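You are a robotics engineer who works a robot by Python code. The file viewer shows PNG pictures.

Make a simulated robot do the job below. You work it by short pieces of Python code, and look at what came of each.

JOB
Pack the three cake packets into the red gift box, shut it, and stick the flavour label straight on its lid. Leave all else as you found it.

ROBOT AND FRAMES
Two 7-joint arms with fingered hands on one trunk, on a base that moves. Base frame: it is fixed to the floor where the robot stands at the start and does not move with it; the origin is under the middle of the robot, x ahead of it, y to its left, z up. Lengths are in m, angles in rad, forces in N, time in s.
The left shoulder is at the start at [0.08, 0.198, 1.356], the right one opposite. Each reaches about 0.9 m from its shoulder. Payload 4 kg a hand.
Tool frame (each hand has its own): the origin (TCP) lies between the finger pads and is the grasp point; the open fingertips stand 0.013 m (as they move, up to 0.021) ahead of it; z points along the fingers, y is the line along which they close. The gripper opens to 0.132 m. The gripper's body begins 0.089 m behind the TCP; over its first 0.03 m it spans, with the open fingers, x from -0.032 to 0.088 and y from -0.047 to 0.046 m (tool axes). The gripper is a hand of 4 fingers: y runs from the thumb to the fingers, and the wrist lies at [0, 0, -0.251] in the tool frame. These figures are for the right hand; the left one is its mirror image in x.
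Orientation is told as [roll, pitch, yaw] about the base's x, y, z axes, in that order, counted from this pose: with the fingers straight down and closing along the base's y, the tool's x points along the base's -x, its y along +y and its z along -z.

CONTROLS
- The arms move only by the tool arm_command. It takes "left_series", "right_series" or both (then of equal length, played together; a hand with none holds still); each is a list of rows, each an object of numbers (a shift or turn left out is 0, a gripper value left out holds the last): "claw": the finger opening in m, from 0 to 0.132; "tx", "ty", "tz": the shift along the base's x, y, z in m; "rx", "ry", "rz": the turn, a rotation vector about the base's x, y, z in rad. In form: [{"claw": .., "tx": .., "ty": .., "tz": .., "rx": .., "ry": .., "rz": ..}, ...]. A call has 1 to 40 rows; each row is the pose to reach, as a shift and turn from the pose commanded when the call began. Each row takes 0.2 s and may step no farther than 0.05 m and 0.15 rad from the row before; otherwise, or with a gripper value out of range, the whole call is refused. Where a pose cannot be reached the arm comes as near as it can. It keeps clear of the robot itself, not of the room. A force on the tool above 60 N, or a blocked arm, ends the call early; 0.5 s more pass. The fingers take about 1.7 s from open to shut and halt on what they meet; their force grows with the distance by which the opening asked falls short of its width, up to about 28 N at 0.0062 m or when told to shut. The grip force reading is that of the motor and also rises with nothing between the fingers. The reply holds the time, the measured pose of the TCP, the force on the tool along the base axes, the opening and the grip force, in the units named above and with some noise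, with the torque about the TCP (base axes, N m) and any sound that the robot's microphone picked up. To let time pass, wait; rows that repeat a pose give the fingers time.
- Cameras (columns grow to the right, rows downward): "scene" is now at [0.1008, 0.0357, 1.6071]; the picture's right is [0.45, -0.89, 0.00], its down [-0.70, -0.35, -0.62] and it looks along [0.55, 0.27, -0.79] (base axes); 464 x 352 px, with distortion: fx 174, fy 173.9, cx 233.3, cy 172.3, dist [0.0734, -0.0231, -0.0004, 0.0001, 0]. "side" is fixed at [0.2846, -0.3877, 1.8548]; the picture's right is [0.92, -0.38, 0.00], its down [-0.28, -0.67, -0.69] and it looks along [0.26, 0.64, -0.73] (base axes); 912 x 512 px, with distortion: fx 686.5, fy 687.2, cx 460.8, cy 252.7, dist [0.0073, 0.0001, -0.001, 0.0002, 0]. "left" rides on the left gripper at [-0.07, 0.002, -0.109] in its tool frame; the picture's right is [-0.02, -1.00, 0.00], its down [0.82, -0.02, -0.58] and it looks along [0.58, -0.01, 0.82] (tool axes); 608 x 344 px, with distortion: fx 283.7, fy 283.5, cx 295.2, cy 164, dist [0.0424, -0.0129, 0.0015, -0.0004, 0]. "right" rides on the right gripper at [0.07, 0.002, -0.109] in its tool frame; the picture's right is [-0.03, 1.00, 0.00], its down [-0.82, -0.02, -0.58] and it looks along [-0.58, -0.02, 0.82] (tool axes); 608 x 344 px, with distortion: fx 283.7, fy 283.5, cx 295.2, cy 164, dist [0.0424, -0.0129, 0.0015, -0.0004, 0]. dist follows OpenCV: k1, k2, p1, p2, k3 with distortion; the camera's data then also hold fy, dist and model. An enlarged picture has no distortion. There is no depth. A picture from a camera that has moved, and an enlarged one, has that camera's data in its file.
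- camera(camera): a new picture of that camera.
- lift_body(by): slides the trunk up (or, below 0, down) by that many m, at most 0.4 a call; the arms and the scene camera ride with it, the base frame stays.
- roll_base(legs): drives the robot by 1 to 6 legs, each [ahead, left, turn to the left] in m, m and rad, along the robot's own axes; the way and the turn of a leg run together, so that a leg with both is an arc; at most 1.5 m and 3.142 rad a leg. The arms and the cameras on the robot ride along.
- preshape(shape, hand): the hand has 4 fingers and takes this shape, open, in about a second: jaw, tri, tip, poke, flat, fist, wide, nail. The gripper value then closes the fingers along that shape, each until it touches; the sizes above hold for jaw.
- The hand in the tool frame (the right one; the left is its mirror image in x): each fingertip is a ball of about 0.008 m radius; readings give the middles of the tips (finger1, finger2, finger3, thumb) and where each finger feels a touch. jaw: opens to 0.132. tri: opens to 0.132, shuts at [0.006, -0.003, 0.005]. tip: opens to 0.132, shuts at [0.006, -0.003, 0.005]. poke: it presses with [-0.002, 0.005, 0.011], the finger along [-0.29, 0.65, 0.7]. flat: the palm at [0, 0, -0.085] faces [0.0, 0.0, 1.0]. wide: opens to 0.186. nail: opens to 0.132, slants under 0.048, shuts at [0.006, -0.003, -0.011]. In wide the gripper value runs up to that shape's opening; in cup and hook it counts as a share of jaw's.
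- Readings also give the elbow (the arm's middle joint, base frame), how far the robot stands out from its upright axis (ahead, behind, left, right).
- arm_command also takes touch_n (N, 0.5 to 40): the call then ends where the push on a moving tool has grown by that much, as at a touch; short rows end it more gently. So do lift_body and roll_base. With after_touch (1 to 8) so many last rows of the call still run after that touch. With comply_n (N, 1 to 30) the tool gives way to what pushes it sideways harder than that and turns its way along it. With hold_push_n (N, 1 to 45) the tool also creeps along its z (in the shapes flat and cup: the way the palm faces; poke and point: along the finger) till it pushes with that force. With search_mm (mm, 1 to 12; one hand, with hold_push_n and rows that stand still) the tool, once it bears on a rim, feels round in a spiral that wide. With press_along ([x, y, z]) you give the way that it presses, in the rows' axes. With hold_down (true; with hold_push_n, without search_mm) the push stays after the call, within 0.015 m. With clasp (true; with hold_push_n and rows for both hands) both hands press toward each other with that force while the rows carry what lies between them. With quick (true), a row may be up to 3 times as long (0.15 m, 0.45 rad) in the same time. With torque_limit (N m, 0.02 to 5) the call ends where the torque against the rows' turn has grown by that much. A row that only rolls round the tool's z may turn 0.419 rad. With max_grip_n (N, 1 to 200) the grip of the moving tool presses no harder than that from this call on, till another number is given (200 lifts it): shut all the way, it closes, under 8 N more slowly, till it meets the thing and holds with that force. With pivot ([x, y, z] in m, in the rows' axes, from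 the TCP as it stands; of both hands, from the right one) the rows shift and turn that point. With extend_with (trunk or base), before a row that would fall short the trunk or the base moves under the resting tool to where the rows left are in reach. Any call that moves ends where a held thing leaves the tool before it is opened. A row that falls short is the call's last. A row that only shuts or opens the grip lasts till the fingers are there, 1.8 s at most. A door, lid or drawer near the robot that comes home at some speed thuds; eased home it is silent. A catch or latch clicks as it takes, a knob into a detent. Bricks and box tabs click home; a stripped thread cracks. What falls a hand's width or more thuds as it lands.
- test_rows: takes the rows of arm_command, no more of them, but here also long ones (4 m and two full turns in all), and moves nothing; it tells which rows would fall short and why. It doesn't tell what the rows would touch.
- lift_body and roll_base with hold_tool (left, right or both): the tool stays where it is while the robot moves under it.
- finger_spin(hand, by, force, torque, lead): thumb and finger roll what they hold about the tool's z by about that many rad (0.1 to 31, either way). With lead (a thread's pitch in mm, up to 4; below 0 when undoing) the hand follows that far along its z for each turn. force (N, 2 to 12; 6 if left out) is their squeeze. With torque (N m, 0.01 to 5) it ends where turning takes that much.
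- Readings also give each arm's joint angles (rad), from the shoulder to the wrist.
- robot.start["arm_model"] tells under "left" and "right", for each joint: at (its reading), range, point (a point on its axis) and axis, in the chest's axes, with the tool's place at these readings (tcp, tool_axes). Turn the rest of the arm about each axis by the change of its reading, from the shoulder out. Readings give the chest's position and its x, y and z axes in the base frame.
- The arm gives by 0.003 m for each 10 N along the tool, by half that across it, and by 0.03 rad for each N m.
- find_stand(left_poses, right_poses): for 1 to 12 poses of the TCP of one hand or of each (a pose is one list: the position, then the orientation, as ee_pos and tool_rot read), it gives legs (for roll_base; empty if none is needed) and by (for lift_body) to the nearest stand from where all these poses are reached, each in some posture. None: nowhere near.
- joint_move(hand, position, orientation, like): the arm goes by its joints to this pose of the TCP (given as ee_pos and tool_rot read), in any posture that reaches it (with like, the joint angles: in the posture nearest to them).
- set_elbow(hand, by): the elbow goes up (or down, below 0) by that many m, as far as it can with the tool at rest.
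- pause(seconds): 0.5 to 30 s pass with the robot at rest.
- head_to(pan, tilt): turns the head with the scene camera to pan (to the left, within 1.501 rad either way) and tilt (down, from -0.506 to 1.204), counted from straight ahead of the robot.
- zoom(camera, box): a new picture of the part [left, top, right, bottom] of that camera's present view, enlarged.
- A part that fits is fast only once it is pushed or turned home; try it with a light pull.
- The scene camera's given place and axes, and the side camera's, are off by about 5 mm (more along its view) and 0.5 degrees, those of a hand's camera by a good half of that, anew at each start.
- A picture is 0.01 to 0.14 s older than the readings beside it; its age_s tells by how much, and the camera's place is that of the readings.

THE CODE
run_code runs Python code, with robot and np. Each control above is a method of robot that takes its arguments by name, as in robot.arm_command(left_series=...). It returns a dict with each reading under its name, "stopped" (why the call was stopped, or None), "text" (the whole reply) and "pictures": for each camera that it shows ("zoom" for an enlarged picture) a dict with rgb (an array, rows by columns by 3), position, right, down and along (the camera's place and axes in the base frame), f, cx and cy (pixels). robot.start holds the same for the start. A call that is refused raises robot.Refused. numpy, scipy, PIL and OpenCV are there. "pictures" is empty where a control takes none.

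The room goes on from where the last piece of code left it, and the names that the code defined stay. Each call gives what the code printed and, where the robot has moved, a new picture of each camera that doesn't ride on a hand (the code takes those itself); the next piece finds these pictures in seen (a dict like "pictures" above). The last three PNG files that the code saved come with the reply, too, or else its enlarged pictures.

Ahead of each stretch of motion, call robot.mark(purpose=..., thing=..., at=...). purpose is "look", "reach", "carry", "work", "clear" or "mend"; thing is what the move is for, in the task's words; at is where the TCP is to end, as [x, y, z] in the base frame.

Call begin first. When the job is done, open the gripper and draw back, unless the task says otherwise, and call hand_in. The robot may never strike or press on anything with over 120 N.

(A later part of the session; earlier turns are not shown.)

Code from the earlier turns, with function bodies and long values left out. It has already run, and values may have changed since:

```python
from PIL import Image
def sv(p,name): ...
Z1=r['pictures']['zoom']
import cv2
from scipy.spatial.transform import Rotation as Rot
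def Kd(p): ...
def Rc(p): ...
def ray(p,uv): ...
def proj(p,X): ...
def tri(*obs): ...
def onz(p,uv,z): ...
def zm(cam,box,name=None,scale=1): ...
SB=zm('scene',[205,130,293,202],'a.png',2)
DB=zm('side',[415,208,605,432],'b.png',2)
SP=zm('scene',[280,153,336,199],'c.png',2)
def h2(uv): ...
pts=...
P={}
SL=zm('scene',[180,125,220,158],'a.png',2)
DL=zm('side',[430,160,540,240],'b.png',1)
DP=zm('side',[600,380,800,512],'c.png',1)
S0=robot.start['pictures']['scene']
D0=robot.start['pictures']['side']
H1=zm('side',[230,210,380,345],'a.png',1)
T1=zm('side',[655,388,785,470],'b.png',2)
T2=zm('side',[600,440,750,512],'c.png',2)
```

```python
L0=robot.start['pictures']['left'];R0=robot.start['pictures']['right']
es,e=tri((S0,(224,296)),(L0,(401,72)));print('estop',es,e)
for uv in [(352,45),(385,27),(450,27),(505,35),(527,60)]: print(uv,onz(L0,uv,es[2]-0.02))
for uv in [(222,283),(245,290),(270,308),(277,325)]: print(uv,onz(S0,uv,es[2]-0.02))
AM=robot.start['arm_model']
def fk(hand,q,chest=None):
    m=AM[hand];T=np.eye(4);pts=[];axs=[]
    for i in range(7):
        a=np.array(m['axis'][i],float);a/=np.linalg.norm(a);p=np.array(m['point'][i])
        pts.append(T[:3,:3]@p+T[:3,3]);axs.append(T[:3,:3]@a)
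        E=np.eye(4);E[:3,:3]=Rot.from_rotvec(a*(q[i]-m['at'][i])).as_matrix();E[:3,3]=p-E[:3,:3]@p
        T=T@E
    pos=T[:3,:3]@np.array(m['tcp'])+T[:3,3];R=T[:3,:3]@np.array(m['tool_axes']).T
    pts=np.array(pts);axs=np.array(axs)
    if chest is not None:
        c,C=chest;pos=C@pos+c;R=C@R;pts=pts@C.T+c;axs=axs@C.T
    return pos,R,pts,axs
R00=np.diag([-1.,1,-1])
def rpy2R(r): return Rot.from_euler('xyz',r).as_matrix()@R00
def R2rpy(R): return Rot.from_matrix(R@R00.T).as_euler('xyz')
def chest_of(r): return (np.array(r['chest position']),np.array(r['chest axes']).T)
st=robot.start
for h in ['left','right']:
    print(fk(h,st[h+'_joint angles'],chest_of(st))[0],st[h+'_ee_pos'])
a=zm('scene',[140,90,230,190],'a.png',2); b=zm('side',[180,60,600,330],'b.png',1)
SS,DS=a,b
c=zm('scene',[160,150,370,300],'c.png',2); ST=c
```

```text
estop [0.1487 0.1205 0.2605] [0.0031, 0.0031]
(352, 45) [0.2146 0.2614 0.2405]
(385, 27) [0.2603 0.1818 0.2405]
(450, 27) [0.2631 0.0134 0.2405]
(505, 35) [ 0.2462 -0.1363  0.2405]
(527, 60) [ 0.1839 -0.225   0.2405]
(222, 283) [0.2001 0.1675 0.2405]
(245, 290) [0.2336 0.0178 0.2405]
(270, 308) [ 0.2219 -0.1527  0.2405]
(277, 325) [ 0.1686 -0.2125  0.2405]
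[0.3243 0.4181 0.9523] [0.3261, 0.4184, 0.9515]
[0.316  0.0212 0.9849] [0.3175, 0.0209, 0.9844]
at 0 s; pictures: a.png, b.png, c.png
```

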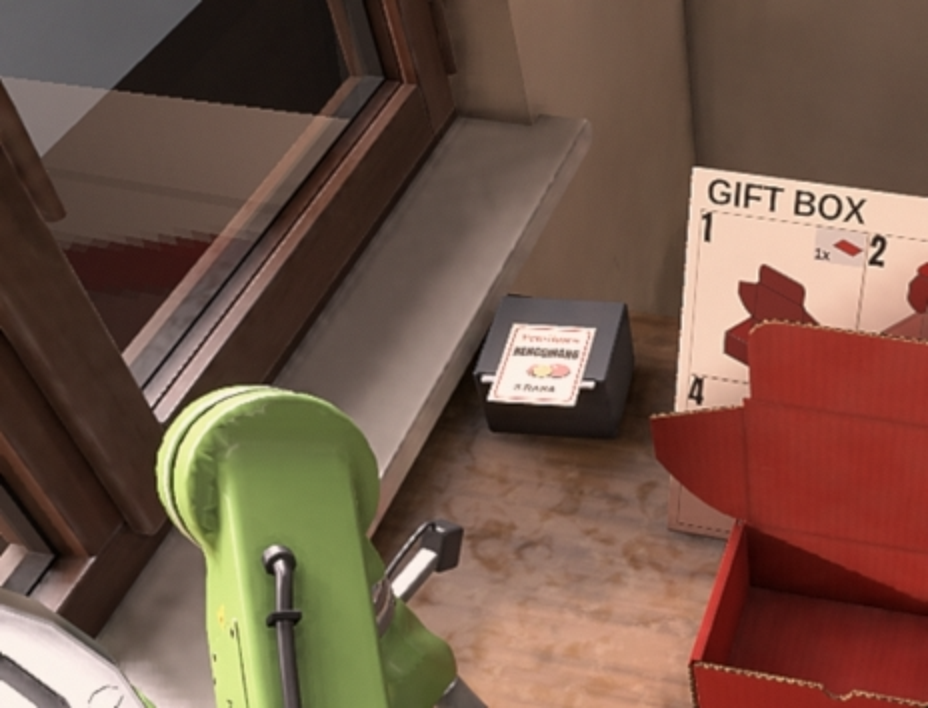

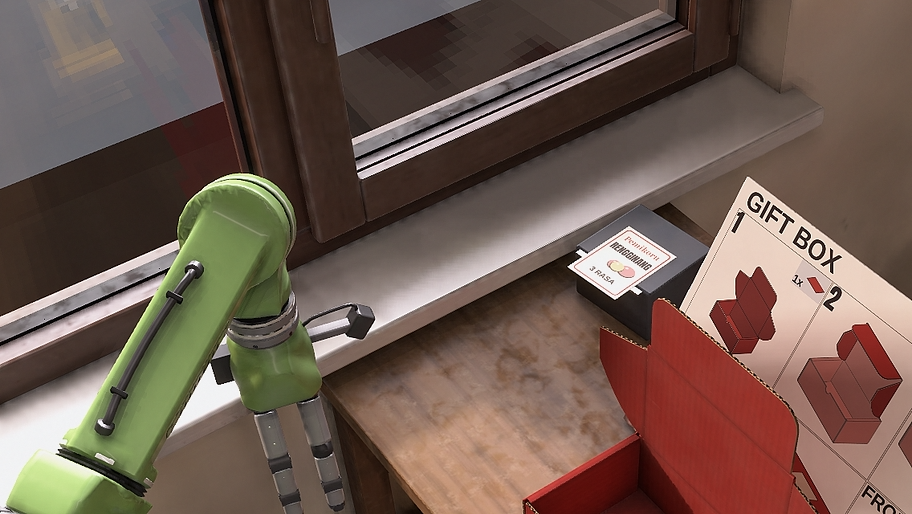

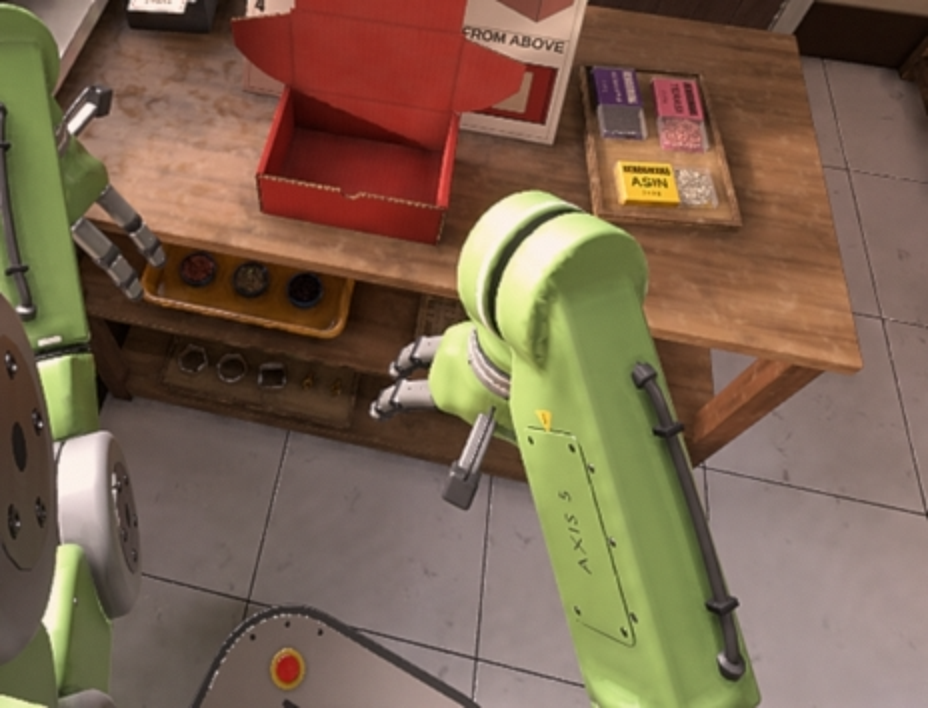

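```python
from scipy.optimize import least_squares
print('sill end',tri((SS,h2((584,120))),(DS,(822,107))))
for uv in [(330,352),(580,232),(160,440)]: print('sill',onz(DS,uv,0.9))
print('tableFR',onz(ST,h2((862,364)),0.796),onz(ST,h2((460,291)),0.796),onz(ST,h2((170,243)),0.796))
O=np.array([0.6048,0.2444,0.]);psi=np.radians(15.0)
def setW(o,ps):
    global O,psi,U,V,Z,RW
    O=np.array([o[0],o[1],0.]);psi=ps;U=np.array([np.cos(ps),np.sin(ps),0]);V=np.array([-np.sin(ps),np.cos(ps),0]);Z=np.array([0,0,1.]);RW=np.array([U,V,Z]).T
setW(O,psi)
def W(u,v,z): return O+u*U+v*V+z*Z
def toW(p): return (np.asarray(p)-O)@RW
def Rzx(z,x):
    z=np.array(z,float);z/=np.linalg.norm(z);x=np.array(x,float);x=x-z*(x@z);x/=np.linalg.norm(x);return np.array([x,np.cross(z,x),z]).T
def Rdown(yaw): return rpy2R([0,0,np.radians(yaw)])
def ik(hand,p,R,chest,q0):
    lo,hi=np.array(AM[hand]['range']).T; q0=np.clip(q0,lo+.021,hi-.021)
    def f(q):
        pp,RR,_,_=fk(hand,q,chest); return np.r_[(pp-p)*100,Rot.from_matrix(RR@R.T).as_rotvec()*30,(q-q0)*0.05]
    s=least_squares(f,q0,bounds=(lo+.02,hi-.02),max_nfev=60); return s.x,np.linalg.norm(s.fun[:6])
def chestW(u,v,z,dpsi=0): return (W(u,v,z),Rot.from_euler('z',psi+dpsi).as_matrix())
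def earpose(side,th,al,s=0.045,z=0.955,camlow=True):
    sg=1 if side=='left' else -1; th=np.radians(th);al=np.radians(al)
    e=sg*np.cos(th)*V-np.sin(th)*U
    p=W(0.066,sg*0.0925,z)+s*e; zt=-np.sin(al)*e-np.cos(al)*Z; c=(np.cos(al)*e-np.sin(al)*Z)*(1 if camlow else -1)
    return p,Rzx(zt,c if side=='right' else -c)
for k in ['labFL','labFR','trayFL','trayBL']: print(k,toW(P[k]))
Ut=np.array([np.cos(.383),np.sin(.383),0])
rp=[(np.array([0.877,-0.083,0.815]),Rdown(20)),(np.array([0.861,-0.009,0.815]),Rdown(22)),(np.array([0.76,-0.092,0.815]),Rdown(112)),(W(0,0,0.815),Rdown(105)),(W(0,0,0.95),Rdown(105))]+[earpose('right',t,45) for t in (0,45,90,130)]
lp=[earpose('left',t,45,camlow=False) for t in (0,45,90,130)]+[(np.array([0.695,0.589,0.872]),Rzx(Ut,V)),(W(-0.04,0,0.9),Rzx(U*.94-Z*.34,V))]
f=lambda L:[list(map(float,np.r_[p,R2rpy(R)])) for p,R in L]
r=robot.find_stand(left_poses=f(lp),right_poses=f(rp));print(r['text'])
for (u,v,z) in [(-0.45,-0.05,1.3),(-0.47,-0.08,1.25)]:
    ch=chestW(u,v,z);print('stand',u,v,z)
    for h,L in (('right',rp),('left',lp)):
        q=np.array(st[h+'_joint angles'])
        for p,R in L:
            q,e=ik(h,p,R,ch,q);print(h,q.round(2),round(e,2),toW(fk(h,q,ch)[2][3]).round(2))
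```

```text
sill end (array([1.0997, 0.8036, 0.8475]), [0.0028, 0.0028])
sill [0.3908 0.5658 0.9   ]
sill [0.6949 0.6412 0.9   ]
sill [0.2114 0.5135 0.9   ]
tableFR [ 0.6325 -0.3269  0.796 ] [0.5222 0.0818 0.796 ] [0.4285 0.406  0.796 ]
labFL [0.1605 0.3448 0.8727]
labFR [0.1707 0.272  0.8712]
trayFL [ 0.006  -0.2846  0.8026]
trayBL [ 0.2476 -0.2596  0.8087]
legs: None
by: None
stand -0.45 -0.05 1.3
right [0.25 0.64 0.37 0.54 2.54 1.89 0.63] 0.0 [-0.12 -0.31  1.11]
right [0.11 0.57 0.42 0.6  2.51 1.94 0.71] 0.0 [-0.12 -0.28  1.1 ]
right [ 0.26 -0.1   1.07  0.72  2.44  2.08 -1.09] 0.0 [-0.23 -0.29  1.07]
right [-0.59 -0.08  0.96  0.85  2.4   2.15 -0.15] 0.0 [-0.26 -0.17  1.05]
right [-0.59 -0.13  1.44  0.63  2.14  2.52 -0.41] 0.0 [-0.25 -0.17  1.12]
right [ 0.15  0.24  0.32  1.53  2.84  2.75 -0.9 ] 0.0 [-0.21 -0.27  1.01]
right [-0.05  0.12 -0.21  2.44  2.84  2.16  0.31] 2.1 [-0.33 -0.25  0.96]
right [-0.63  0.04 -0.23  2.47  2.08  1.95  1.4 ] 0.0 [-0.36 -0.24  0.96]
right [-0.84  0.43 -0.28  2.03  1.21  2.59  1.61] 0.0 [-0.28 -0.15  0.99]
left [ 0.37 -0.01  1.1   0.74  1.98 -2.71  1.09] 0.0 [-0.22  0.21  1.09]
left [ 0.35 -0.59  1.03  1.61  1.36 -2.    1.29] 0.0 [-0.36  0.15  1.02]
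left [-0.25 -0.76  0.86  1.98  0.28 -1.57  2.26] 0.0 [-0.43  0.16  1.01]
left [-0.45 -0.54  0.94  1.68  0.   -1.9   2.98] 7.16 [-0.36  0.14  1.02]
left [ 0.42 -0.12  0.23  1.25 -1.08  0.42  0.84] 0.0 [-0.34  0.16  0.97]
left [-1.   -0.72  0.39  1.96 -0.79 -1.25  1.64] 0.0 [-0.44  0.26  1.  ]
stand -0.47 -0.08 1.25
right [0.19 0.69 0.42 0.55 2.46 2.03 0.62] 0.0 [-0.12 -0.33  1.08]
right [0.06 0.65 0.44 0.58 2.44 2.06 0.7 ] 0.0 [-0.12 -0.29  1.07]
right [ 0.19 -0.07  1.21  0.62  2.37  2.19 -1.08] 0.0 [-0.24 -0.31  1.04]
right [-0.62  0.06  1.02  0.71  2.34  2.25 -0.19] 0.0 [-0.25 -0.18  1.03]
right [-0.62  0.1   1.46  0.41  2.09  2.58 -0.43] 0.0 [-0.24 -0.17  1.12]
right [ 0.08  0.28  0.47  1.42  2.84  2.76 -0.8 ] 0.0 [-0.21 -0.29  0.99]
right [-0.09  0.09  0.07  2.28  2.84  2.2   0.36] 0.0 [-0.31 -0.27  0.92]
right [-0.67  0.09  0.06  2.3   1.91  2.19  1.22] 0.0 [-0.33 -0.23  0.92]
right [-0.85  0.4   0.1   1.76  1.05  2.74  1.42] 0.0 [-0.27 -0.14  0.97]
left [ 0.41  0.14  1.21  0.5   2.1  -2.84  1.19] 0.0 [-0.21  0.19  1.08]
left [ 0.42 -0.5   1.18  1.47  1.5  -2.18  1.42] 0.0 [-0.34  0.14  1.  ]
left [-0.1  -0.71  1.    1.94  0.47 -1.75  2.19] 0.0 [-0.42  0.12  0.97]
left [-0.4  -0.69  1.36  1.42  0.   -1.92  2.98] 5.03 [-0.37  0.11  1.01]
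left [ 0.47 -0.23  0.61  1.07 -1.36  0.43  1.13] 0.0 [-0.34  0.14  0.94]
left [-0.79 -1.08  0.9   1.82 -0.77 -1.03  1.44] 0.0 [-0.49  0.22  1.  ]
at 0 s; pictures: scene, side
```

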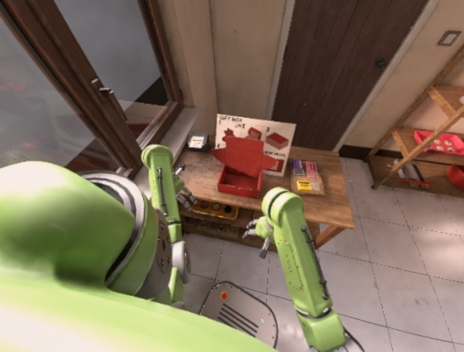

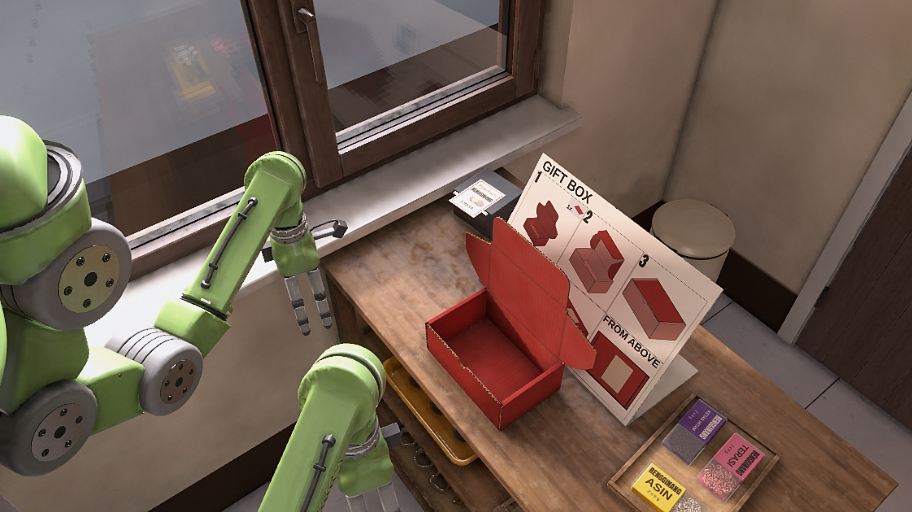

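```python
import time
def slerp(R0,R1,t): return Rot.from_rotvec(Rot.from_matrix(R1@R0.T).as_rotvec()*t).as_matrix()@R0
def follow(h,poses,ch,q,n=3):
    out=[];p0,R0=fk(h,q,ch)[:2]
    for p,R in poses:
        em=0
        for t in np.linspace(0,1,n+1)[1:]:
            q,e=ik(h,p0+(p-p0)*t,slerp(R0,R,t),ch,q);em=max(em,e)
        out.append((q.copy(),e,em));p0,R0=p,R
    return out
t0=time.time()
for (u,v,z) in [(-0.48,-0.06,1.30),(-0.50,-0.06,1.26),(-0.56,-0.02,1.30)]:
    ch=chestW(u,v,z);print('stand',u,v,z)
    for h,cl in (('right',True),('left',False)):
      for al in (25,):
        L=[earpose(h,t,al,camlow=cl) for t in (0,45,90,125)]
        for (q,e,em) in follow(h,L,ch,np.array(st[h+'_joint angles'])): print(h,cl,al,q.round(2),round(e,2),toW(fk(h,q,ch)[2][3]).round(2))
    for (q,e,em) in follow('right',rp[:4],ch,np.array(st['right_joint angles']),1): print('pk',q.round(2),round(e,2))
print(time.time()-t0)
```

```text
stand -0.48 -0.06 1.3
right True 25 [-0.03  0.01  1.17  0.77  2.66  2.45 -0.75] 0.0 [-0.23 -0.25  1.1 ]
right True 25 [-0.16 -0.34  1.13  1.35  2.61  2.21  0.26] 0.0 [-0.31 -0.24  1.05]
right True 25 [-0.48 -0.32  1.05  1.45  2.15  2.22  1.18] 0.0 [-0.33 -0.22  1.04]
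right True 25 [-0.63 -0.07  1.    1.16  1.74  2.47  1.67] 0.0 [-0.29 -0.17  1.06]
left False 25 [ 0.23  0.08  1.09  0.78  1.62 -2.7   1.12] 0.0 [-0.22  0.18  1.1 ]
left False 25 [ 0.17 -0.37  1.19  1.3   1.22 -2.32  1.62] 0.0 [-0.32  0.15  1.06]
left False 25 [-0.14 -0.55  1.21  1.48  0.67 -2.12  2.42] 0.0 [-0.36  0.13  1.05]
left False 25 [-0.3  -0.65  1.64  0.94  0.33 -1.94  2.98] 3.03 [-0.35  0.12  1.1 ]
pk [0.22 0.92 0.1  0.42 2.61 1.74 0.73] 0.0
pk [0.09 0.82 0.17 0.5  2.58 1.8  0.79] 0.0
pk [ 0.23  0.05  0.95  0.68  2.45  2.06 -1.04] 0.0
pk [-0.57  0.09  0.84  0.78  2.42  2.11 -0.15] 0.0
stand -0.5 -0.06 1.26
right True 25 [-0.03  0.14  1.2   0.65  2.61  2.52 -0.79] 0.0 [-0.23 -0.25  1.09]
right True 25 [-0.15 -0.23  1.19  1.26  2.54  2.34  0.19] 0.0 [-0.3  -0.24  1.03]
right True 25 [-0.46 -0.23  1.12  1.36  2.07  2.35  1.06] 0.0 [-0.32 -0.21  1.02]
right True 25 [-0.61  0.02  1.05  1.08  1.66  2.57  1.54] 0.0 [-0.28 -0.16  1.04]
left False 25 [ 0.22  0.2   1.14  0.65  1.69 -2.77  1.21] 0.0 [-0.22  0.18  1.09]
left False 25 [ 0.16 -0.29  1.29  1.17  1.29 -2.42  1.71] 0.0 [-0.31  0.16  1.04]
left False 25 [-0.13 -0.47  1.32  1.37  0.74 -2.24  2.48] 0.0 [-0.35  0.13  1.03]
left False 25 [-0.28 -0.52  1.64  0.89  0.38 -2.04  2.98] 3.52 [-0.34  0.11  1.07]
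pk [0.21 1.08 0.   0.39 2.59 1.77 0.73] 0.0
pk [0.09 0.96 0.1  0.47 2.55 1.86 0.77] 0.0
pk [ 0.22  0.13  1.01  0.58  2.4   2.14 -1.08] 0.0
pk [-0.55  0.14  0.91  0.72  2.36  2.21 -0.23] 0.0
stand -0.56 -0.02 1.3
right True 25 [ 0.05  0.45  0.83  0.56  2.74  2.32 -0.78] 0.0 [-0.24 -0.23  1.14]
right True 25 [-0.04 -0.01  0.96  1.12  2.68  2.17  0.17] 0.0 [-0.32 -0.21  1.06]
right True 25 [-0.31 -0.07  0.92  1.29  2.28  2.13  1.1 ] 0.0 [-0.35 -0.18  1.05]
right True 25 [-0.47  0.17  0.82  1.08  1.91  2.3   1.66] 0.0 [-0.31 -0.13  1.07]
left False 25 [ 0.12  0.49  0.71  0.67  1.39 -2.43  0.96] 0.0 [-0.23  0.21  1.13]
left False 25 [ 0.05 -0.02  1.    1.09  1.1  -2.19  1.62] 0.0 [-0.33  0.18  1.07]
left False 25 [-0.21 -0.18  1.07  1.21  0.61 -2.07  2.45] 0.0 [-0.36  0.15  1.06]
left False 25 [-0.34 -0.14  1.64  0.26  0.23 -1.77  2.98] 2.71 [-0.34  0.13  1.16]
pk [ 0.25  1.22 -0.21  0.33  2.72  1.45  0.82] 5.75
pk [ 0.14  1.22 -0.21  0.33  2.72  1.47  0.89] 4.93
pk [ 0.26  1.48 -0.43  0.05  2.76  1.34 -0.76] 1.8
pk [-0.43  1.46 -0.43  0.05  2.75  1.39  0.03] 4.33
14.679766178131104
at 0 s; pictures: none, as the robot has not moved
```

```python
def lineres(p,uv,X0,d):
    o,r=ray(p,uv);n=np.cross(r,d);n/=np.linalg.norm(n);return (o-X0)@n
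s=least_squares(lambda x:[lineres(p,uv,W(0,x[0],x[1]),U) for p,uv in [(DS,(330,352)),(DS,(580,232)),(DS,(822,107)),(SS,h2((584,120))),(SS,h2((382,475)))]],[0.4,0.9]);print(s.x,s.fun)
print(toW([0.0007,-0.0004,0]))
print(robot.roll_base.__doc__, robot.arm_command.__doc__)
```

```text
[0.406  0.8551] [-0.0013  0.0031 -0.0017  0.0012 -0.0013]
[-0.6469 -0.0801  0.    ]
None None
at 0 s; pictures: none, as the robot has not moved
```

```python
robot.mark(purpose='reach',thing='cake packets',at=[0.47,0.15,0.935])
r=robot.roll_base(legs=[[0.174,0.033,0.259]]);print(r['stopped'],r['robot x, y, heading'],toW(list(r['robot x, y, heading'][:2])+[0]))
r=robot.lift_body(by=-0.05)
r=robot.head_to(pan=0.0,tilt=0.95);print(r['text'])
last=r
```

```text
None [0.1682, 0.0549, 0.252] [-0.4708 -0.07    0.    ]
t: 4.6
left_ee_pos: [0.3793, 0.5416, 0.9018]
left_tool_rot: [0.0, 0.001, 0.254]
left_ft_force: [0.5, 0.3, 0.0]
left_wrist_torque: [-0.01, -0.03, 0.03]
left_width: 0.1318
left_grasp_force: 0.0
left_shape: jaw
left_fingertips: [[-0.0175, 0.0742, 0.0046], [0.0186, 0.0734, 0.0048], [0.0173, -0.0744, 0.0054], [-0.018, -0.0738, 0.0053]]
left_joint angles: [0.731, -0.661, 1.37, 1.253, 1.045, -2.578, 1.885]
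left_elbow: [0.2185, 0.2952, 1.0698]
right_ee_pos: [0.4712, 0.1547, 0.9348]
right_tool_rot: [-0.001, 0.002, 0.255]
right_ft_force: [0.1, 0.4, 0.0]
right_wrist_torque: [0.0, -0.04, -0.02]
right_width: 0.1318
right_grasp_force: 0.0
right_shape: jaw
right_fingertips: [[0.0176, 0.0733, 0.0049], [-0.0184, 0.0736, 0.0047], [-0.0187, -0.0735, 0.0056], [0.0179, -0.0744, 0.0055]]
right_joint angles: [-0.744, -0.674, 1.41, 1.321, 1.852, 2.855, 1.023]
right_elbow: [0.3155, -0.0887, 1.073]
trunk travel left (down, up): [-0.715, 0.125]
robot x, y, heading: [0.1681, 0.0549, 0.252]
stands out: [0.421, 0.275, 0.502, 0.352]
chest position: [0.1704, 0.0558, 1.308]
chest axes: [[0.9679, 0.2514, -0.001], [-0.2514, 0.9679, -0.0008], [0.0007, 0.001, 1.0]]
head pan, tilt: [0.0, 0.951]
at 5 s; pictures: scene, side
```

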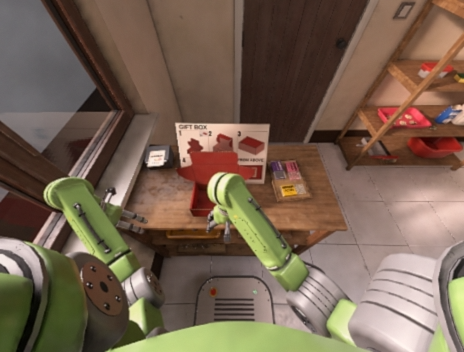

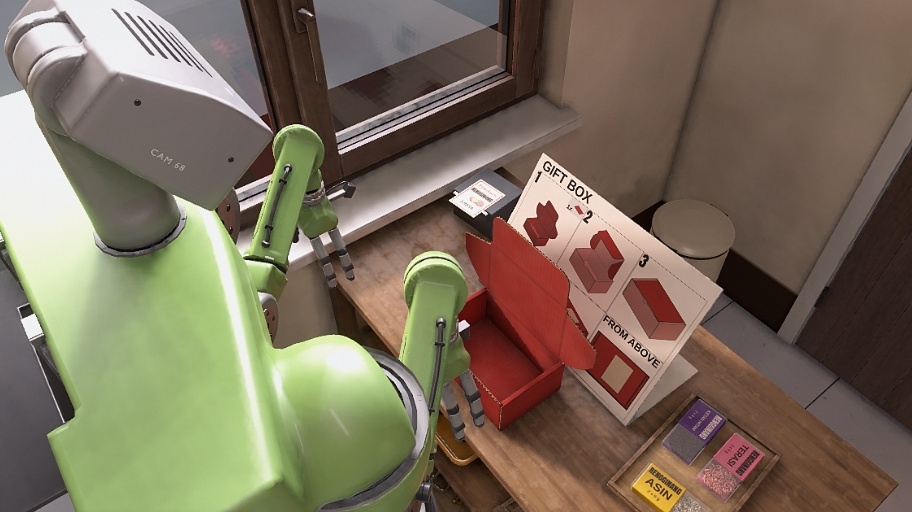

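```python
def tips(r,h):
    return np.array(r[h+'_ee_pos'])+np.array(r[h+'_fingertips'])@rpy2R(r[h+'_tool_rot']).T
def draw(p,name,pts=None,lines=None,scale=2,rad=3):
    im=cv2.resize(np.ascontiguousarray(np.asarray(p['rgb']).astype(np.uint8)),None,fx=scale,fy=scale,interpolation=cv2.INTER_CUBIC)
    g=lambda X:[tuple(int(round(c)) for c in np.clip((uv+.5)*scale-.5,-1e4,1e4)) for uv in proj(p,X)]
    if pts is not None:
        for uv in g(pts): cv2.circle(im,uv,rad,(0,255,255),1)
    for L in (lines or []):
        L=np.array(L);L=np.concatenate([np.linspace(a,b,8) for a,b in zip(L[:-1],L[1:])]);uv=g(L)
        for a,b in zip(uv[:-1],uv[1:]): cv2.line(im,a,b,(0,255,255),1,cv2.LINE_AA)
    Image.fromarray(im).save(name)
st1=last
C1=zm('side',[300,230,500,450]);draw(C1,'a.png',np.r_[tips(st1,'left'),tips(st1,'right')])
C2=zm('scene',[110,140,240,240]);draw(C2,'b.png',np.r_[tips(st1,'left'),tips(st1,'right'),np.array(list(P.values()))])
C3=robot.camera(camera='right')['pictures']['right'];draw(C3,'c.png',np.r_[tips(st1,'right'),np.array([P[k] for k in pts])])
```

```text
at 5 s; pictures: a.png, b.png, c.png
```

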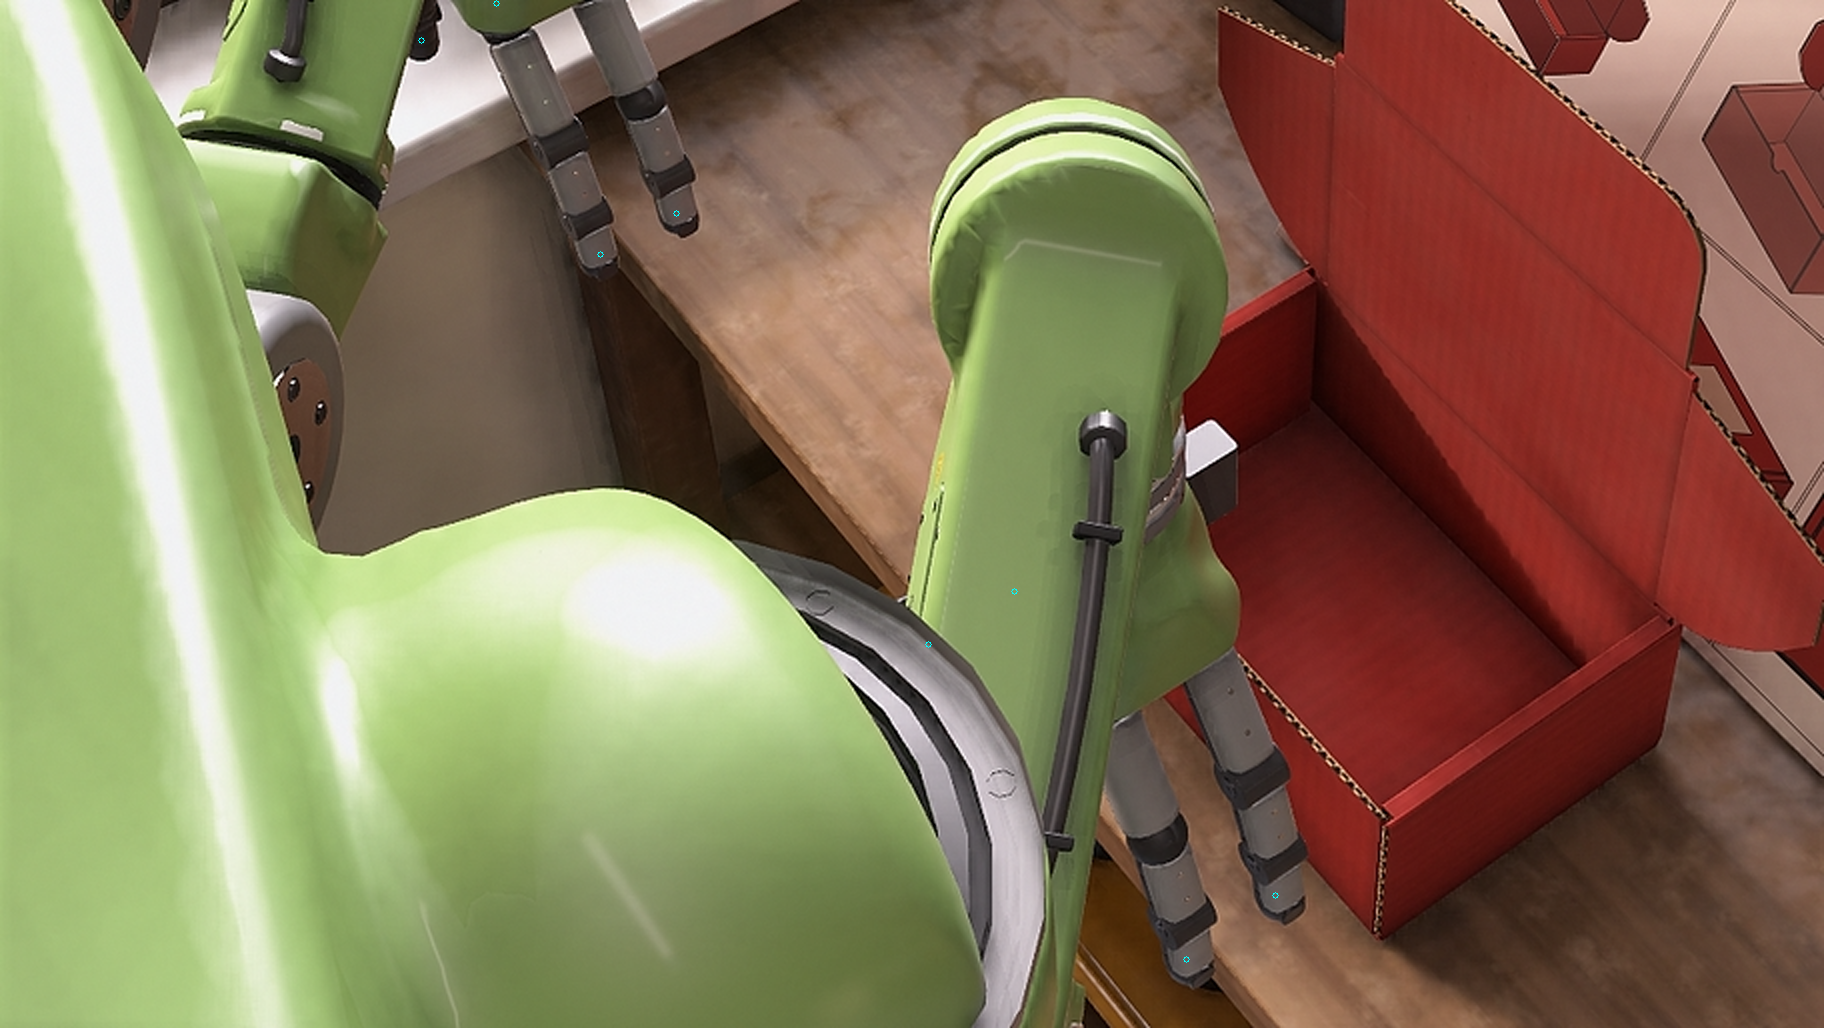

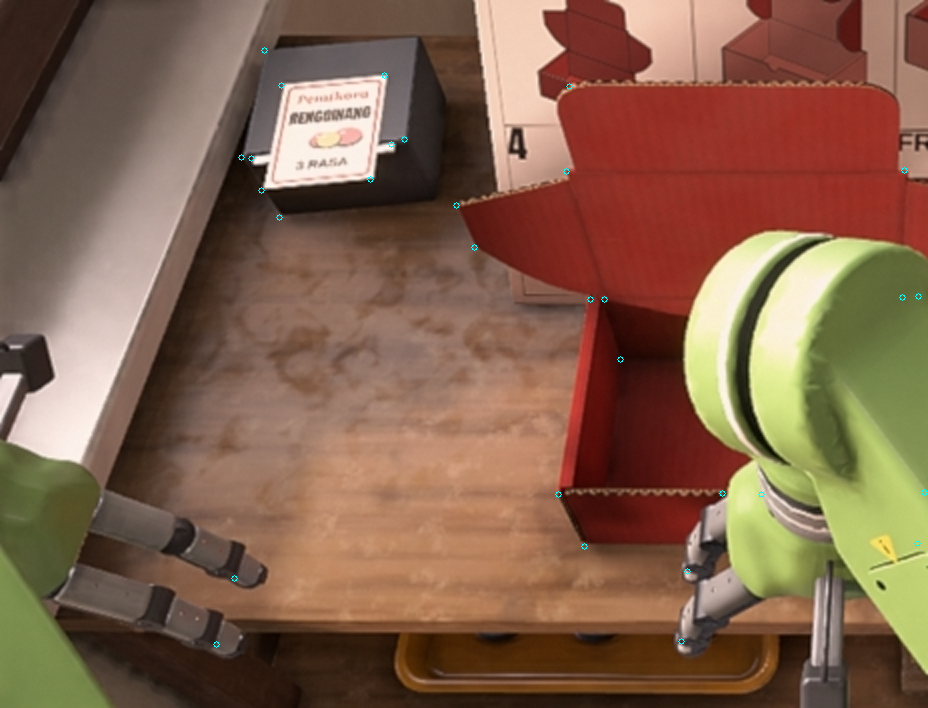

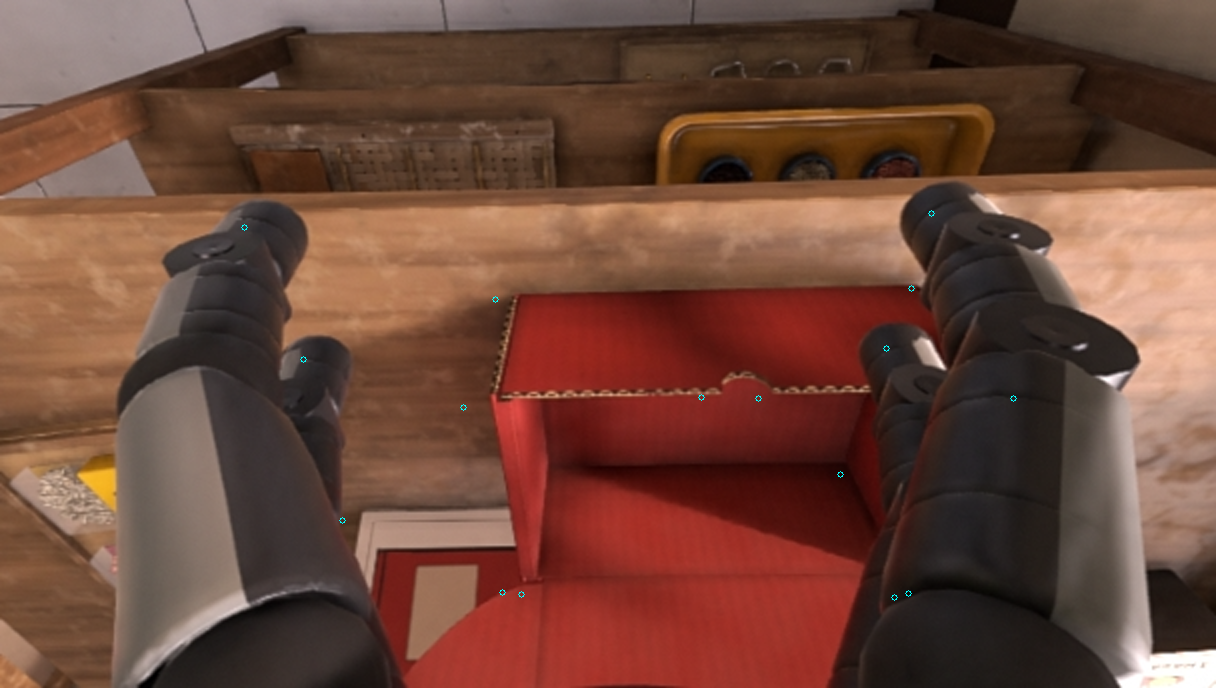

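```python
C4=zm('scene',[262,152,322,204],'a.png',2)
C5=zm('scene',[135,138,181,173],'b.png',2)
C6=zm('right',[220,120,460,310],'c.png',2)
```

```text
at 5 s; pictures: a.png, b.png, c.png
```

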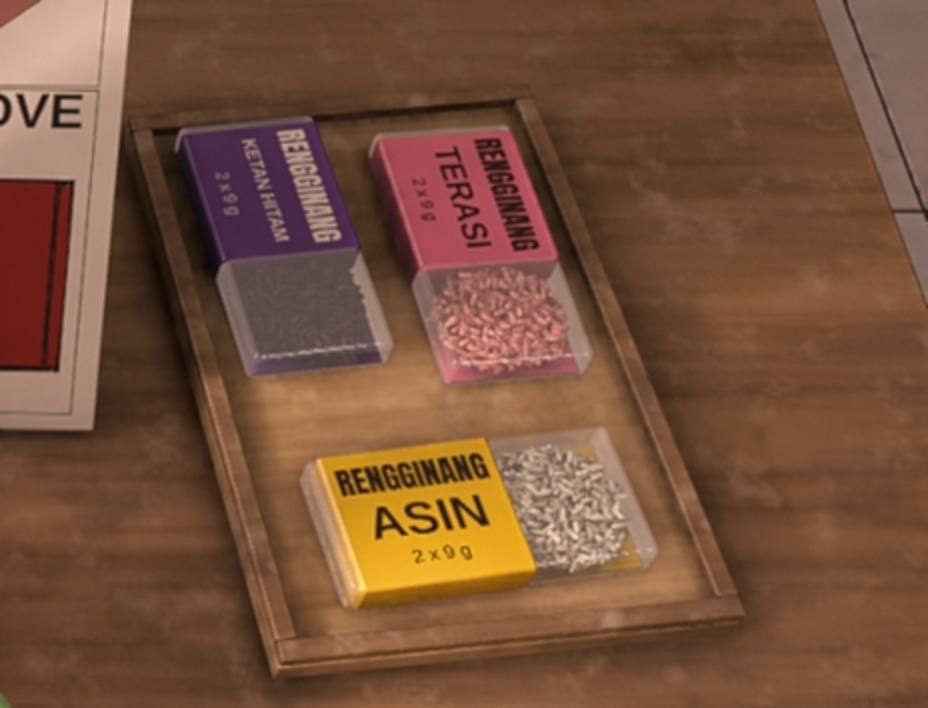

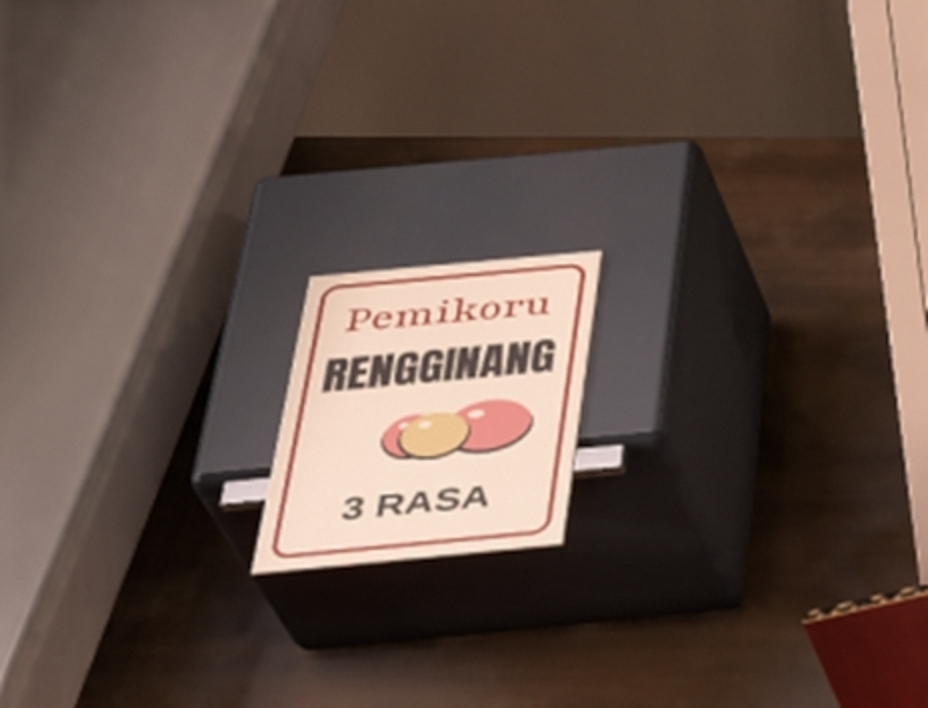

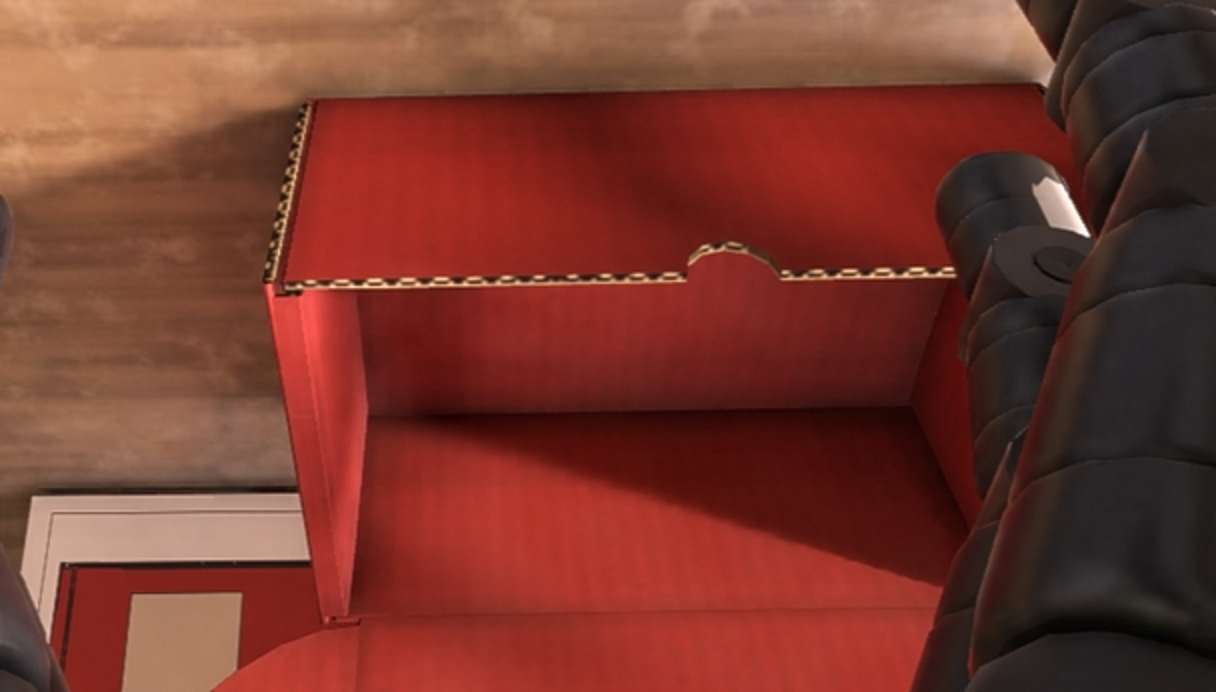

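```python
OBS=[]
def ob(cam,p,d,half=True,sig=1.0):
    for k,uv in d.items(): OBS.append((cam,p,k,np.array(h2(uv) if half else uv,float),sig))
use=['FLtop','FRtop','FRbot','FLbot','BLtop','BRtop','BLin_bot','lidL','lidR','earLtip','earL2','earRtip','earR2','notchL','notchR','cardR','hingeR']
ob('scene',SB,{k:pts[k][0] for k in use});ob('side',DB,{k:pts[k][1] for k in use})
ob('scene',SL,dict(labBL=(303,240),labBR=(551,254),labFR=(486,486),labFL=(225,470),barR=(545,413)))
ob('side',DL,dict(labBL=(430,122),labBR=(590,227),labFR=(383,371),labFL=(222,260),barR=(474,343)),False,1.5)
ob('scene',C5,dict(labBL=(310,276),labBR=(602,250),labFR=(564,544),labFL=(251,574),barR=(625,467)) if 0 else dict(labBL=(310,276),labBR=(602,250),labFR=(564,544),labFL=(251,574)))
ob('scene',SP,dict(trayBL=(180,88),trayBR=(607,117),puBL=(232,106),puBR=(369,112),puML=(254,231),puMR=(394,241),piBL=(436,142),piBR=(575,149),piML=(457,270),piMR=(604,283),yBL=(316,427),yBM=(496,436),cardR=(91,369),trayFL=(243,613),yFL=(335,557)))
ob('scene',C4,dict(trayBL=(128,118),trayBR=(528,86),puBL=(184,131),puBR=(313,118),puML=(226,260),puMR=(358,250),piBL=(380,138),piBR=(510,127),piML=(423,269),piMR=(557,260),yBL=(320,459),yBM=(486,438),cardR=(94,430),trayFL=(279,664),yFL=(363,591)))
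ob('side',T1,dict(trayBL=(605,31),trayBR=(1698,830),puBL=(645,150),puBR=(994,400),puML=(384,440),puMR=(736,693),piBL=(1098,567),piBR=(1463,846),piML=(824,864)),True,2)
ob('side',T2,dict(piMR=(1736,634),yBL=(635,421),yBM=(1051,745),yFL=(397,706),trayFL=(97,660)),True,2)
ob('right',C6,dict(FRtop=(263,282),FRbot=(305,100),FLbot=(1043,85),notchR=(687,276),notchL=(780,274),BLin_bot=(913,406),BRtop=(319,623),cardR=(32,495),hingeR=(360,617)),True,1.5)
ob('scene',C2,dict(FLtop=(560,490),FLbot=(586,542),BLtop=(590,300),earLtip=(461,205),earL2=(478,247),lidL=(570,173)))
KN={}
tl,tr=tips(st1,'left'),tips(st1,'right')
KN.update(l2=tl[2],l3=tl[3],r0=tr[0],r1=tr[1],r2=tr[2],r3=tr[3])
ob('side',C1,dict(l2=(599,257),l3=(680,218),r3=(1190,966),r2=(1283,901)),True,2)
ob('scene',C2,dict(l3=(254,573),l2=(233,640),r1=(697,570),r0=(692,643)),True,2)
ob('right',C3,dict(r3=(262,242),r0=(945,226),r2=(316,368),r1=(897,357)),True,2)
t0_=tips(st,'left');KN.update(s2=t0_[2],s3=t0_[3]);ob('side',H1,dict(s2=(457,461),s3=(538,435)),False,2.5)
CAL={c:np.zeros(6) for c in ['scene','side','right','left']}
def cor(cam,p,c=None):
    c=CAL[cam] if c is None else c;R=Rc(p);q=dict(p);q['position']=np.array(p['position'])+R@c[:3];R2=R@Rot.from_rotvec(c[3:]).as_matrix()
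    q['right'],q['down'],q['along']=R2.T;return q
def BA(verbose=True):
    global X
    names=sorted({o[2] for o in OBS if o[2] not in KN});cams=list(CAL)
    X0=[tri(*[(o[1],o[3]) for o in OBS if o[2]==n])[0] for n in names]
    groups={}
    for o in OBS: groups.setdefault(id(o[1]),[]).append(o)
    gl=list(groups.values())
    def f(x):
        cs=x[:24].reshape(4,6);dp=x[24:24+6*len(gl)].reshape(-1,6);Xs=dict(zip(names,x[24+6*len(gl):].reshape(-1,3)));Xs.update(KN);res=[]
        for g,d in zip(gl,dp):
            cam=g[0][0];q=cor(cam,g[0][1],cs[cams.index(cam)]+d*(0.05 if cam=='side' else 1))
            res.append(((proj(q,np.array([Xs[o[2]] for o in g]))-np.array([o[3] for o in g]))/np.array([o[4] for o in g])[:,None]).ravel())
        pr=np.array([[.005,.005,.008,.009,.009,.009]]*2+[[.003,.003,.004,.005,.005,.005]]*2)
        return np.concatenate(res+[(cs/pr).ravel(),(dp/np.array([.0004]*3+[.001]*3)).ravel()])
    s=least_squares(f,np.r_[np.zeros(24+6*len(gl)),np.ravel(X0)],x_scale=0.001,loss='soft_l1',f_scale=1.5,max_nfev=25)
    for c,v in zip(cams,s.x[:24].reshape(4,6)): CAL[c]=v
    X=dict(zip(names,s.x[24+6*len(gl):].reshape(-1,3)))
    i=0
    for g in gl:
        for o in g:
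            if np.abs(s.fun[i:i+2]).max()>2.2: print('res',o[0],o[2],s.fun[i:i+2].round(1))
            i+=2
    print(CAL)
    if verbose:
        for n in names: print(n,X[n],toW(X[n]))
BA()
```

```text
res scene piBR [0.6 2.4]
{'scene': array([-0.0023, -0.003 , -0.0026, -0.0028, -0.0062, -0.0017]), 'side': array([-0.0022, -0.0021, -0.0002, -0.0011,  0.0022,  0.0074]), 'right': array([-0.003 , -0.0023, -0.0009, -0.0032,  0.0011, -0.0002]), 'left': array([-0., -0.,  0.,  0.,  0.,  0.])}
BLin_bot [0.6491 0.3696 0.7845] [0.0752 0.1095 0.7845]
BLtop [0.6485 0.3772 0.8622] [0.0766 0.117  0.8622]
BRtop [0.7041 0.1667 0.8642] [ 0.0758 -0.1008  0.8642]
FLbot [0.5164 0.3433 0.7799] [-0.0598  0.1185  0.7799]
FLtop [0.5155 0.3427 0.8648] [-0.0608  0.1181  0.8648]
FRbot [0.5703 0.133  0.783 ] [-0.0621 -0.0987  0.783 ]
FRtop [0.5697 0.1322 0.8647] [-0.063  -0.0993  0.8647]
barR [0.7444 0.5748 0.8494] [0.2204 0.283  0.8494]
cardR [0.7726 0.0554 0.7859] [ 0.1131 -0.226   0.7859]
earL2 [0.634  0.4358 0.9218] [0.0778 0.1773 0.9218]
earLtip [0.6338 0.4344 0.9659] [0.0772 0.176  0.9659]
earR2 [0.7183 0.1086 0.9223] [ 0.0745 -0.1606  0.9223]
earRtip [0.7195 0.1099 0.9642] [ 0.076  -0.1596  0.9642]
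hingeR [0.7007 0.1782 0.8628] [ 0.0755 -0.0888  0.8628]
labBL [0.7766 0.6832 0.8491] [0.2795 0.3794 0.8491]
labBR [0.8039 0.6107 0.8505] [0.2871 0.3023 0.8505]
labFL [0.6828 0.6453 0.8492] [0.1791 0.367  0.8492]
labFR [0.7108 0.5732 0.8501] [0.1875 0.2901 0.8501]
lidL [0.6523 0.3658 0.9977] [0.0773 0.105  0.9977]
lidR [0.7    0.1792 0.9996] [ 0.075  -0.0876  0.9996]
notchL [0.5411 0.2486 0.8617] [-0.0604  0.0205  0.8617]
notchR [0.5459 0.2265 0.8623] [-0.0615 -0.002   0.8623]
piBL [ 0.9267 -0.0344  0.8045] [ 0.2387 -0.3526  0.8045]
piBR [ 0.9462 -0.085   0.8037] [ 0.2445 -0.4065  0.8037]
piML [ 0.8654 -0.0559  0.8049] [ 0.174  -0.3575  0.8049]
piMR [ 0.8855 -0.1072  0.8027] [ 0.1802 -0.4123  0.8027]
puBL [0.9099 0.0428 0.804 ] [ 0.2425 -0.2737  0.804 ]
puBR [ 0.9311 -0.0073  0.803 ] [ 0.25   -0.3276  0.803 ]
puML [0.8488 0.0183 0.8056] [ 0.1772 -0.2816  0.8056]
puMR [ 0.8702 -0.031   0.8035] [ 0.1851 -0.3347  0.8035]
trayBL [0.9227 0.0654 0.792 ] [ 0.2607 -0.2552  0.792 ]
trayBR [ 0.9811 -0.0934  0.7942] [ 0.2761 -0.4237  0.7942]
trayFL [ 0.6885 -0.0234  0.7925] [ 0.0115 -0.2803  0.7925]
yBL [ 0.768  -0.0263  0.8053] [ 0.0876 -0.3037  0.8053]
yBM [ 0.7928 -0.0853  0.8052] [ 0.0963 -0.3671  0.8052]
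yFL [ 0.7185 -0.0469  0.802 ] [ 0.0344 -0.3108  0.802 ]
at 5 s; pictures: none, as the robot has not moved
```

```python
from scipy.interpolate import PchipInterpolator
from scipy.ndimage import gaussian_filter1d
setW((X['FLtop']+X['FRtop']+X['BLtop']+X['BRtop'])/4,np.radians(14.6));print(O)
CMD={}
def sync(r,hs=('left','right'),claw=False):
    for h in hs: CMD[h]=[np.array(r[h+'_ee_pos']),rpy2R(r[h+'_tool_rot']),r[h+'_width'] if (claw or h not in CMD) else CMD[h][2]]
sync(last)
def dense(h,wps,smooth=0.012):
    p0,R0,c0=CMD[h];Ps=[p0];Rs=[R0];Cs=[c0]
    for w in wps:
        p=np.array(w[0],float) if w[0] is not None else p0;R=w[1] if len(w)>1 and w[1] is not None else R0;c=w[2] if len(w)>2 and w[2] is not None else c0
        d=max(np.linalg.norm(p-p0),Rot.from_matrix(R@R0.T).magnitude()*0.32,abs(c-c0)*1.5,1e-3);n=int(np.ceil(d/0.002))
        for t in np.linspace(0,1,n+1)[1:]: Ps.append(p0+(p-p0)*t);Rs.append(slerp(R0,R,t));Cs.append(c0+(c-c0)*t)
        p0,R0,c0=p,R,c
    Ps=np.array(Ps);q=Rot.from_matrix(np.array(Rs)).as_quat()
    for i in range(1,len(q)):
        if q[i]@q[i-1]<0:q[i]*=-1
    A=np.c_[Ps,q,Cs]
    if smooth>0 and len(wps)>1:
        k=len(A)-1;B=np.r_[2*A[0]-A[k:0:-1],A,2*A[-1]-A[-2::-1]];A=gaussian_filter1d(B,smooth/0.002,axis=0,mode='nearest')[k:2*k+1]
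        A[-1]=np.r_[Ps[-1],q[-1],Cs[-1]]
    return A
def sample(A,n,ease=True):
    t=np.linspace(0,1,n+1)[1:]
    if ease and n>3:
        w=np.minimum(1,np.minimum(np.arange(1,n+1)/2.0,np.arange(n,0,-1)/3.0));t=np.cumsum(w)/w.sum()
    x=t*(len(A)-1);B=np.array([np.interp(x,np.arange(len(A)),A[:,j]) for j in range(8)]).T
    return [(b[:3],Rot.from_quat(b[3:7]).as_matrix(),b[7]) for b in B]
def okstep(h,S,v,w):
    p0,R0,_=CMD[h]
    for p,R,c in S:
        if np.linalg.norm(p-p0)>v or Rot.from_matrix(R@R0.T).magnitude()>w: return False
        p0,R0=p,R
    return True
def torows(h,S):
    p0,R0,c0=CMD[h];rows=[];usec=any(abs(s[2]-c0)>1e-5 for s in S)
    for p,R,c in S:
        d=p-p0;rv=Rot.from_matrix(R@R0.T).as_rotvec();row=dict(zip(['tx','ty','tz','rx','ry','rz'],map(float,np.r_[d,rv])))
        if usec: row['claw']=float(np.clip(c,0,0.132))
        rows.append(row)
    return rows
def plan(paths,v=0.047,w=0.145,smooth=0.012,nmin=1,ease=True):
    D={h:dense(h,wp,smooth) for h,wp in paths.items()}
    for n in range(nmin,200):
        S={h:sample(A,n,ease) for h,A in D.items()}
        if all(okstep(h,S[h],v,w) for h in S): return S
def brief(r,hs=None):
    print('t',r['t'],'stopped:',r['stopped'])
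    for h in hs or ['left','right']:
        print(h,'W',toW(r[h+'_ee_pos']),'err',(np.array(r[h+'_ee_pos'])-CMD[h][0]).round(4),round(Rot.from_matrix(rpy2R(r[h+'_tool_rot'])@CMD[h][1].T).magnitude(),3),'F',(np.array(r[h+'_ft_force'])@RW).round(1),'T',(np.array(r[h+'_wrist_torque'])@RW).round(2),'w',r[h+'_width'],'g',r[h+'_grasp_force'],'q',np.round(r[h+'_joint angles'],2))
    keys=set(robot.start)
    for l in r['text'].split('\n'):
        if l.split(':')[0] not in keys and l.strip(): print('  >',l)
def run(S,hold=0,test=False,**kw):
    global last
    S={h:list(s)+[s[-1]]*hold for h,s in S.items()};n=len(next(iter(S.values())))
    if test:
        r=robot.test_rows(**{h+'_series':torows(h,s[:40]) for h,s in S.items()});print(n,'rows;',r['text'][:900]);return r
    for i in range(0,n,40):
        r=robot.arm_command(**{h+'_series':torows(h,s[i:i+40]) for h,s in S.items()},**kw);last=r
        for h,s in S.items(): CMD[h]=list(s[i:i+40][-1])
        if r['stopped']: break
    brief(r,list(S))
    if r['stopped'] or 'hold_push_n' in kw: sync(r,list(S))
    return r
def mark(p,t,at): robot.mark(purpose=p,thing=t,at=[float(a) for a in at])
ya=np.degrees(np.arctan2(*(X['yBM']-X['yBL'])[1::-1]))+180;print(ya)
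ex=(X['yBM']-X['yBL']);ex[2]=0;ex/=np.linalg.norm(ex);ey=np.array([ex[1],-ex[0],0])
yc=X['yBL']+ex*0.051+ey*0.0265;print(yc,toW(yc))
hov=np.r_[yc[:2],0.875]
S=plan({'right':[(W(-0.09,-0.26,0.925),Rdown(75),0.09),(hov,Rdown(ya),0.07)]},smooth=0.04)
run(S,test=True)
```

```text
[0.6095 0.2547 0.    ]
112.79102659304198
[ 0.7634 -0.0836  0.8053] [ 0.0637 -0.3661  0.8053]
14 rows; every row is in reach
right fingertips at the last pose, as now bent (base frame): [[0.702, -0.13, 0.871], [0.688, -0.097, 0.871], [0.824, -0.04, 0.871], [0.838, -0.073, 0.871]]
at 5 s; pictures: scene, side
```

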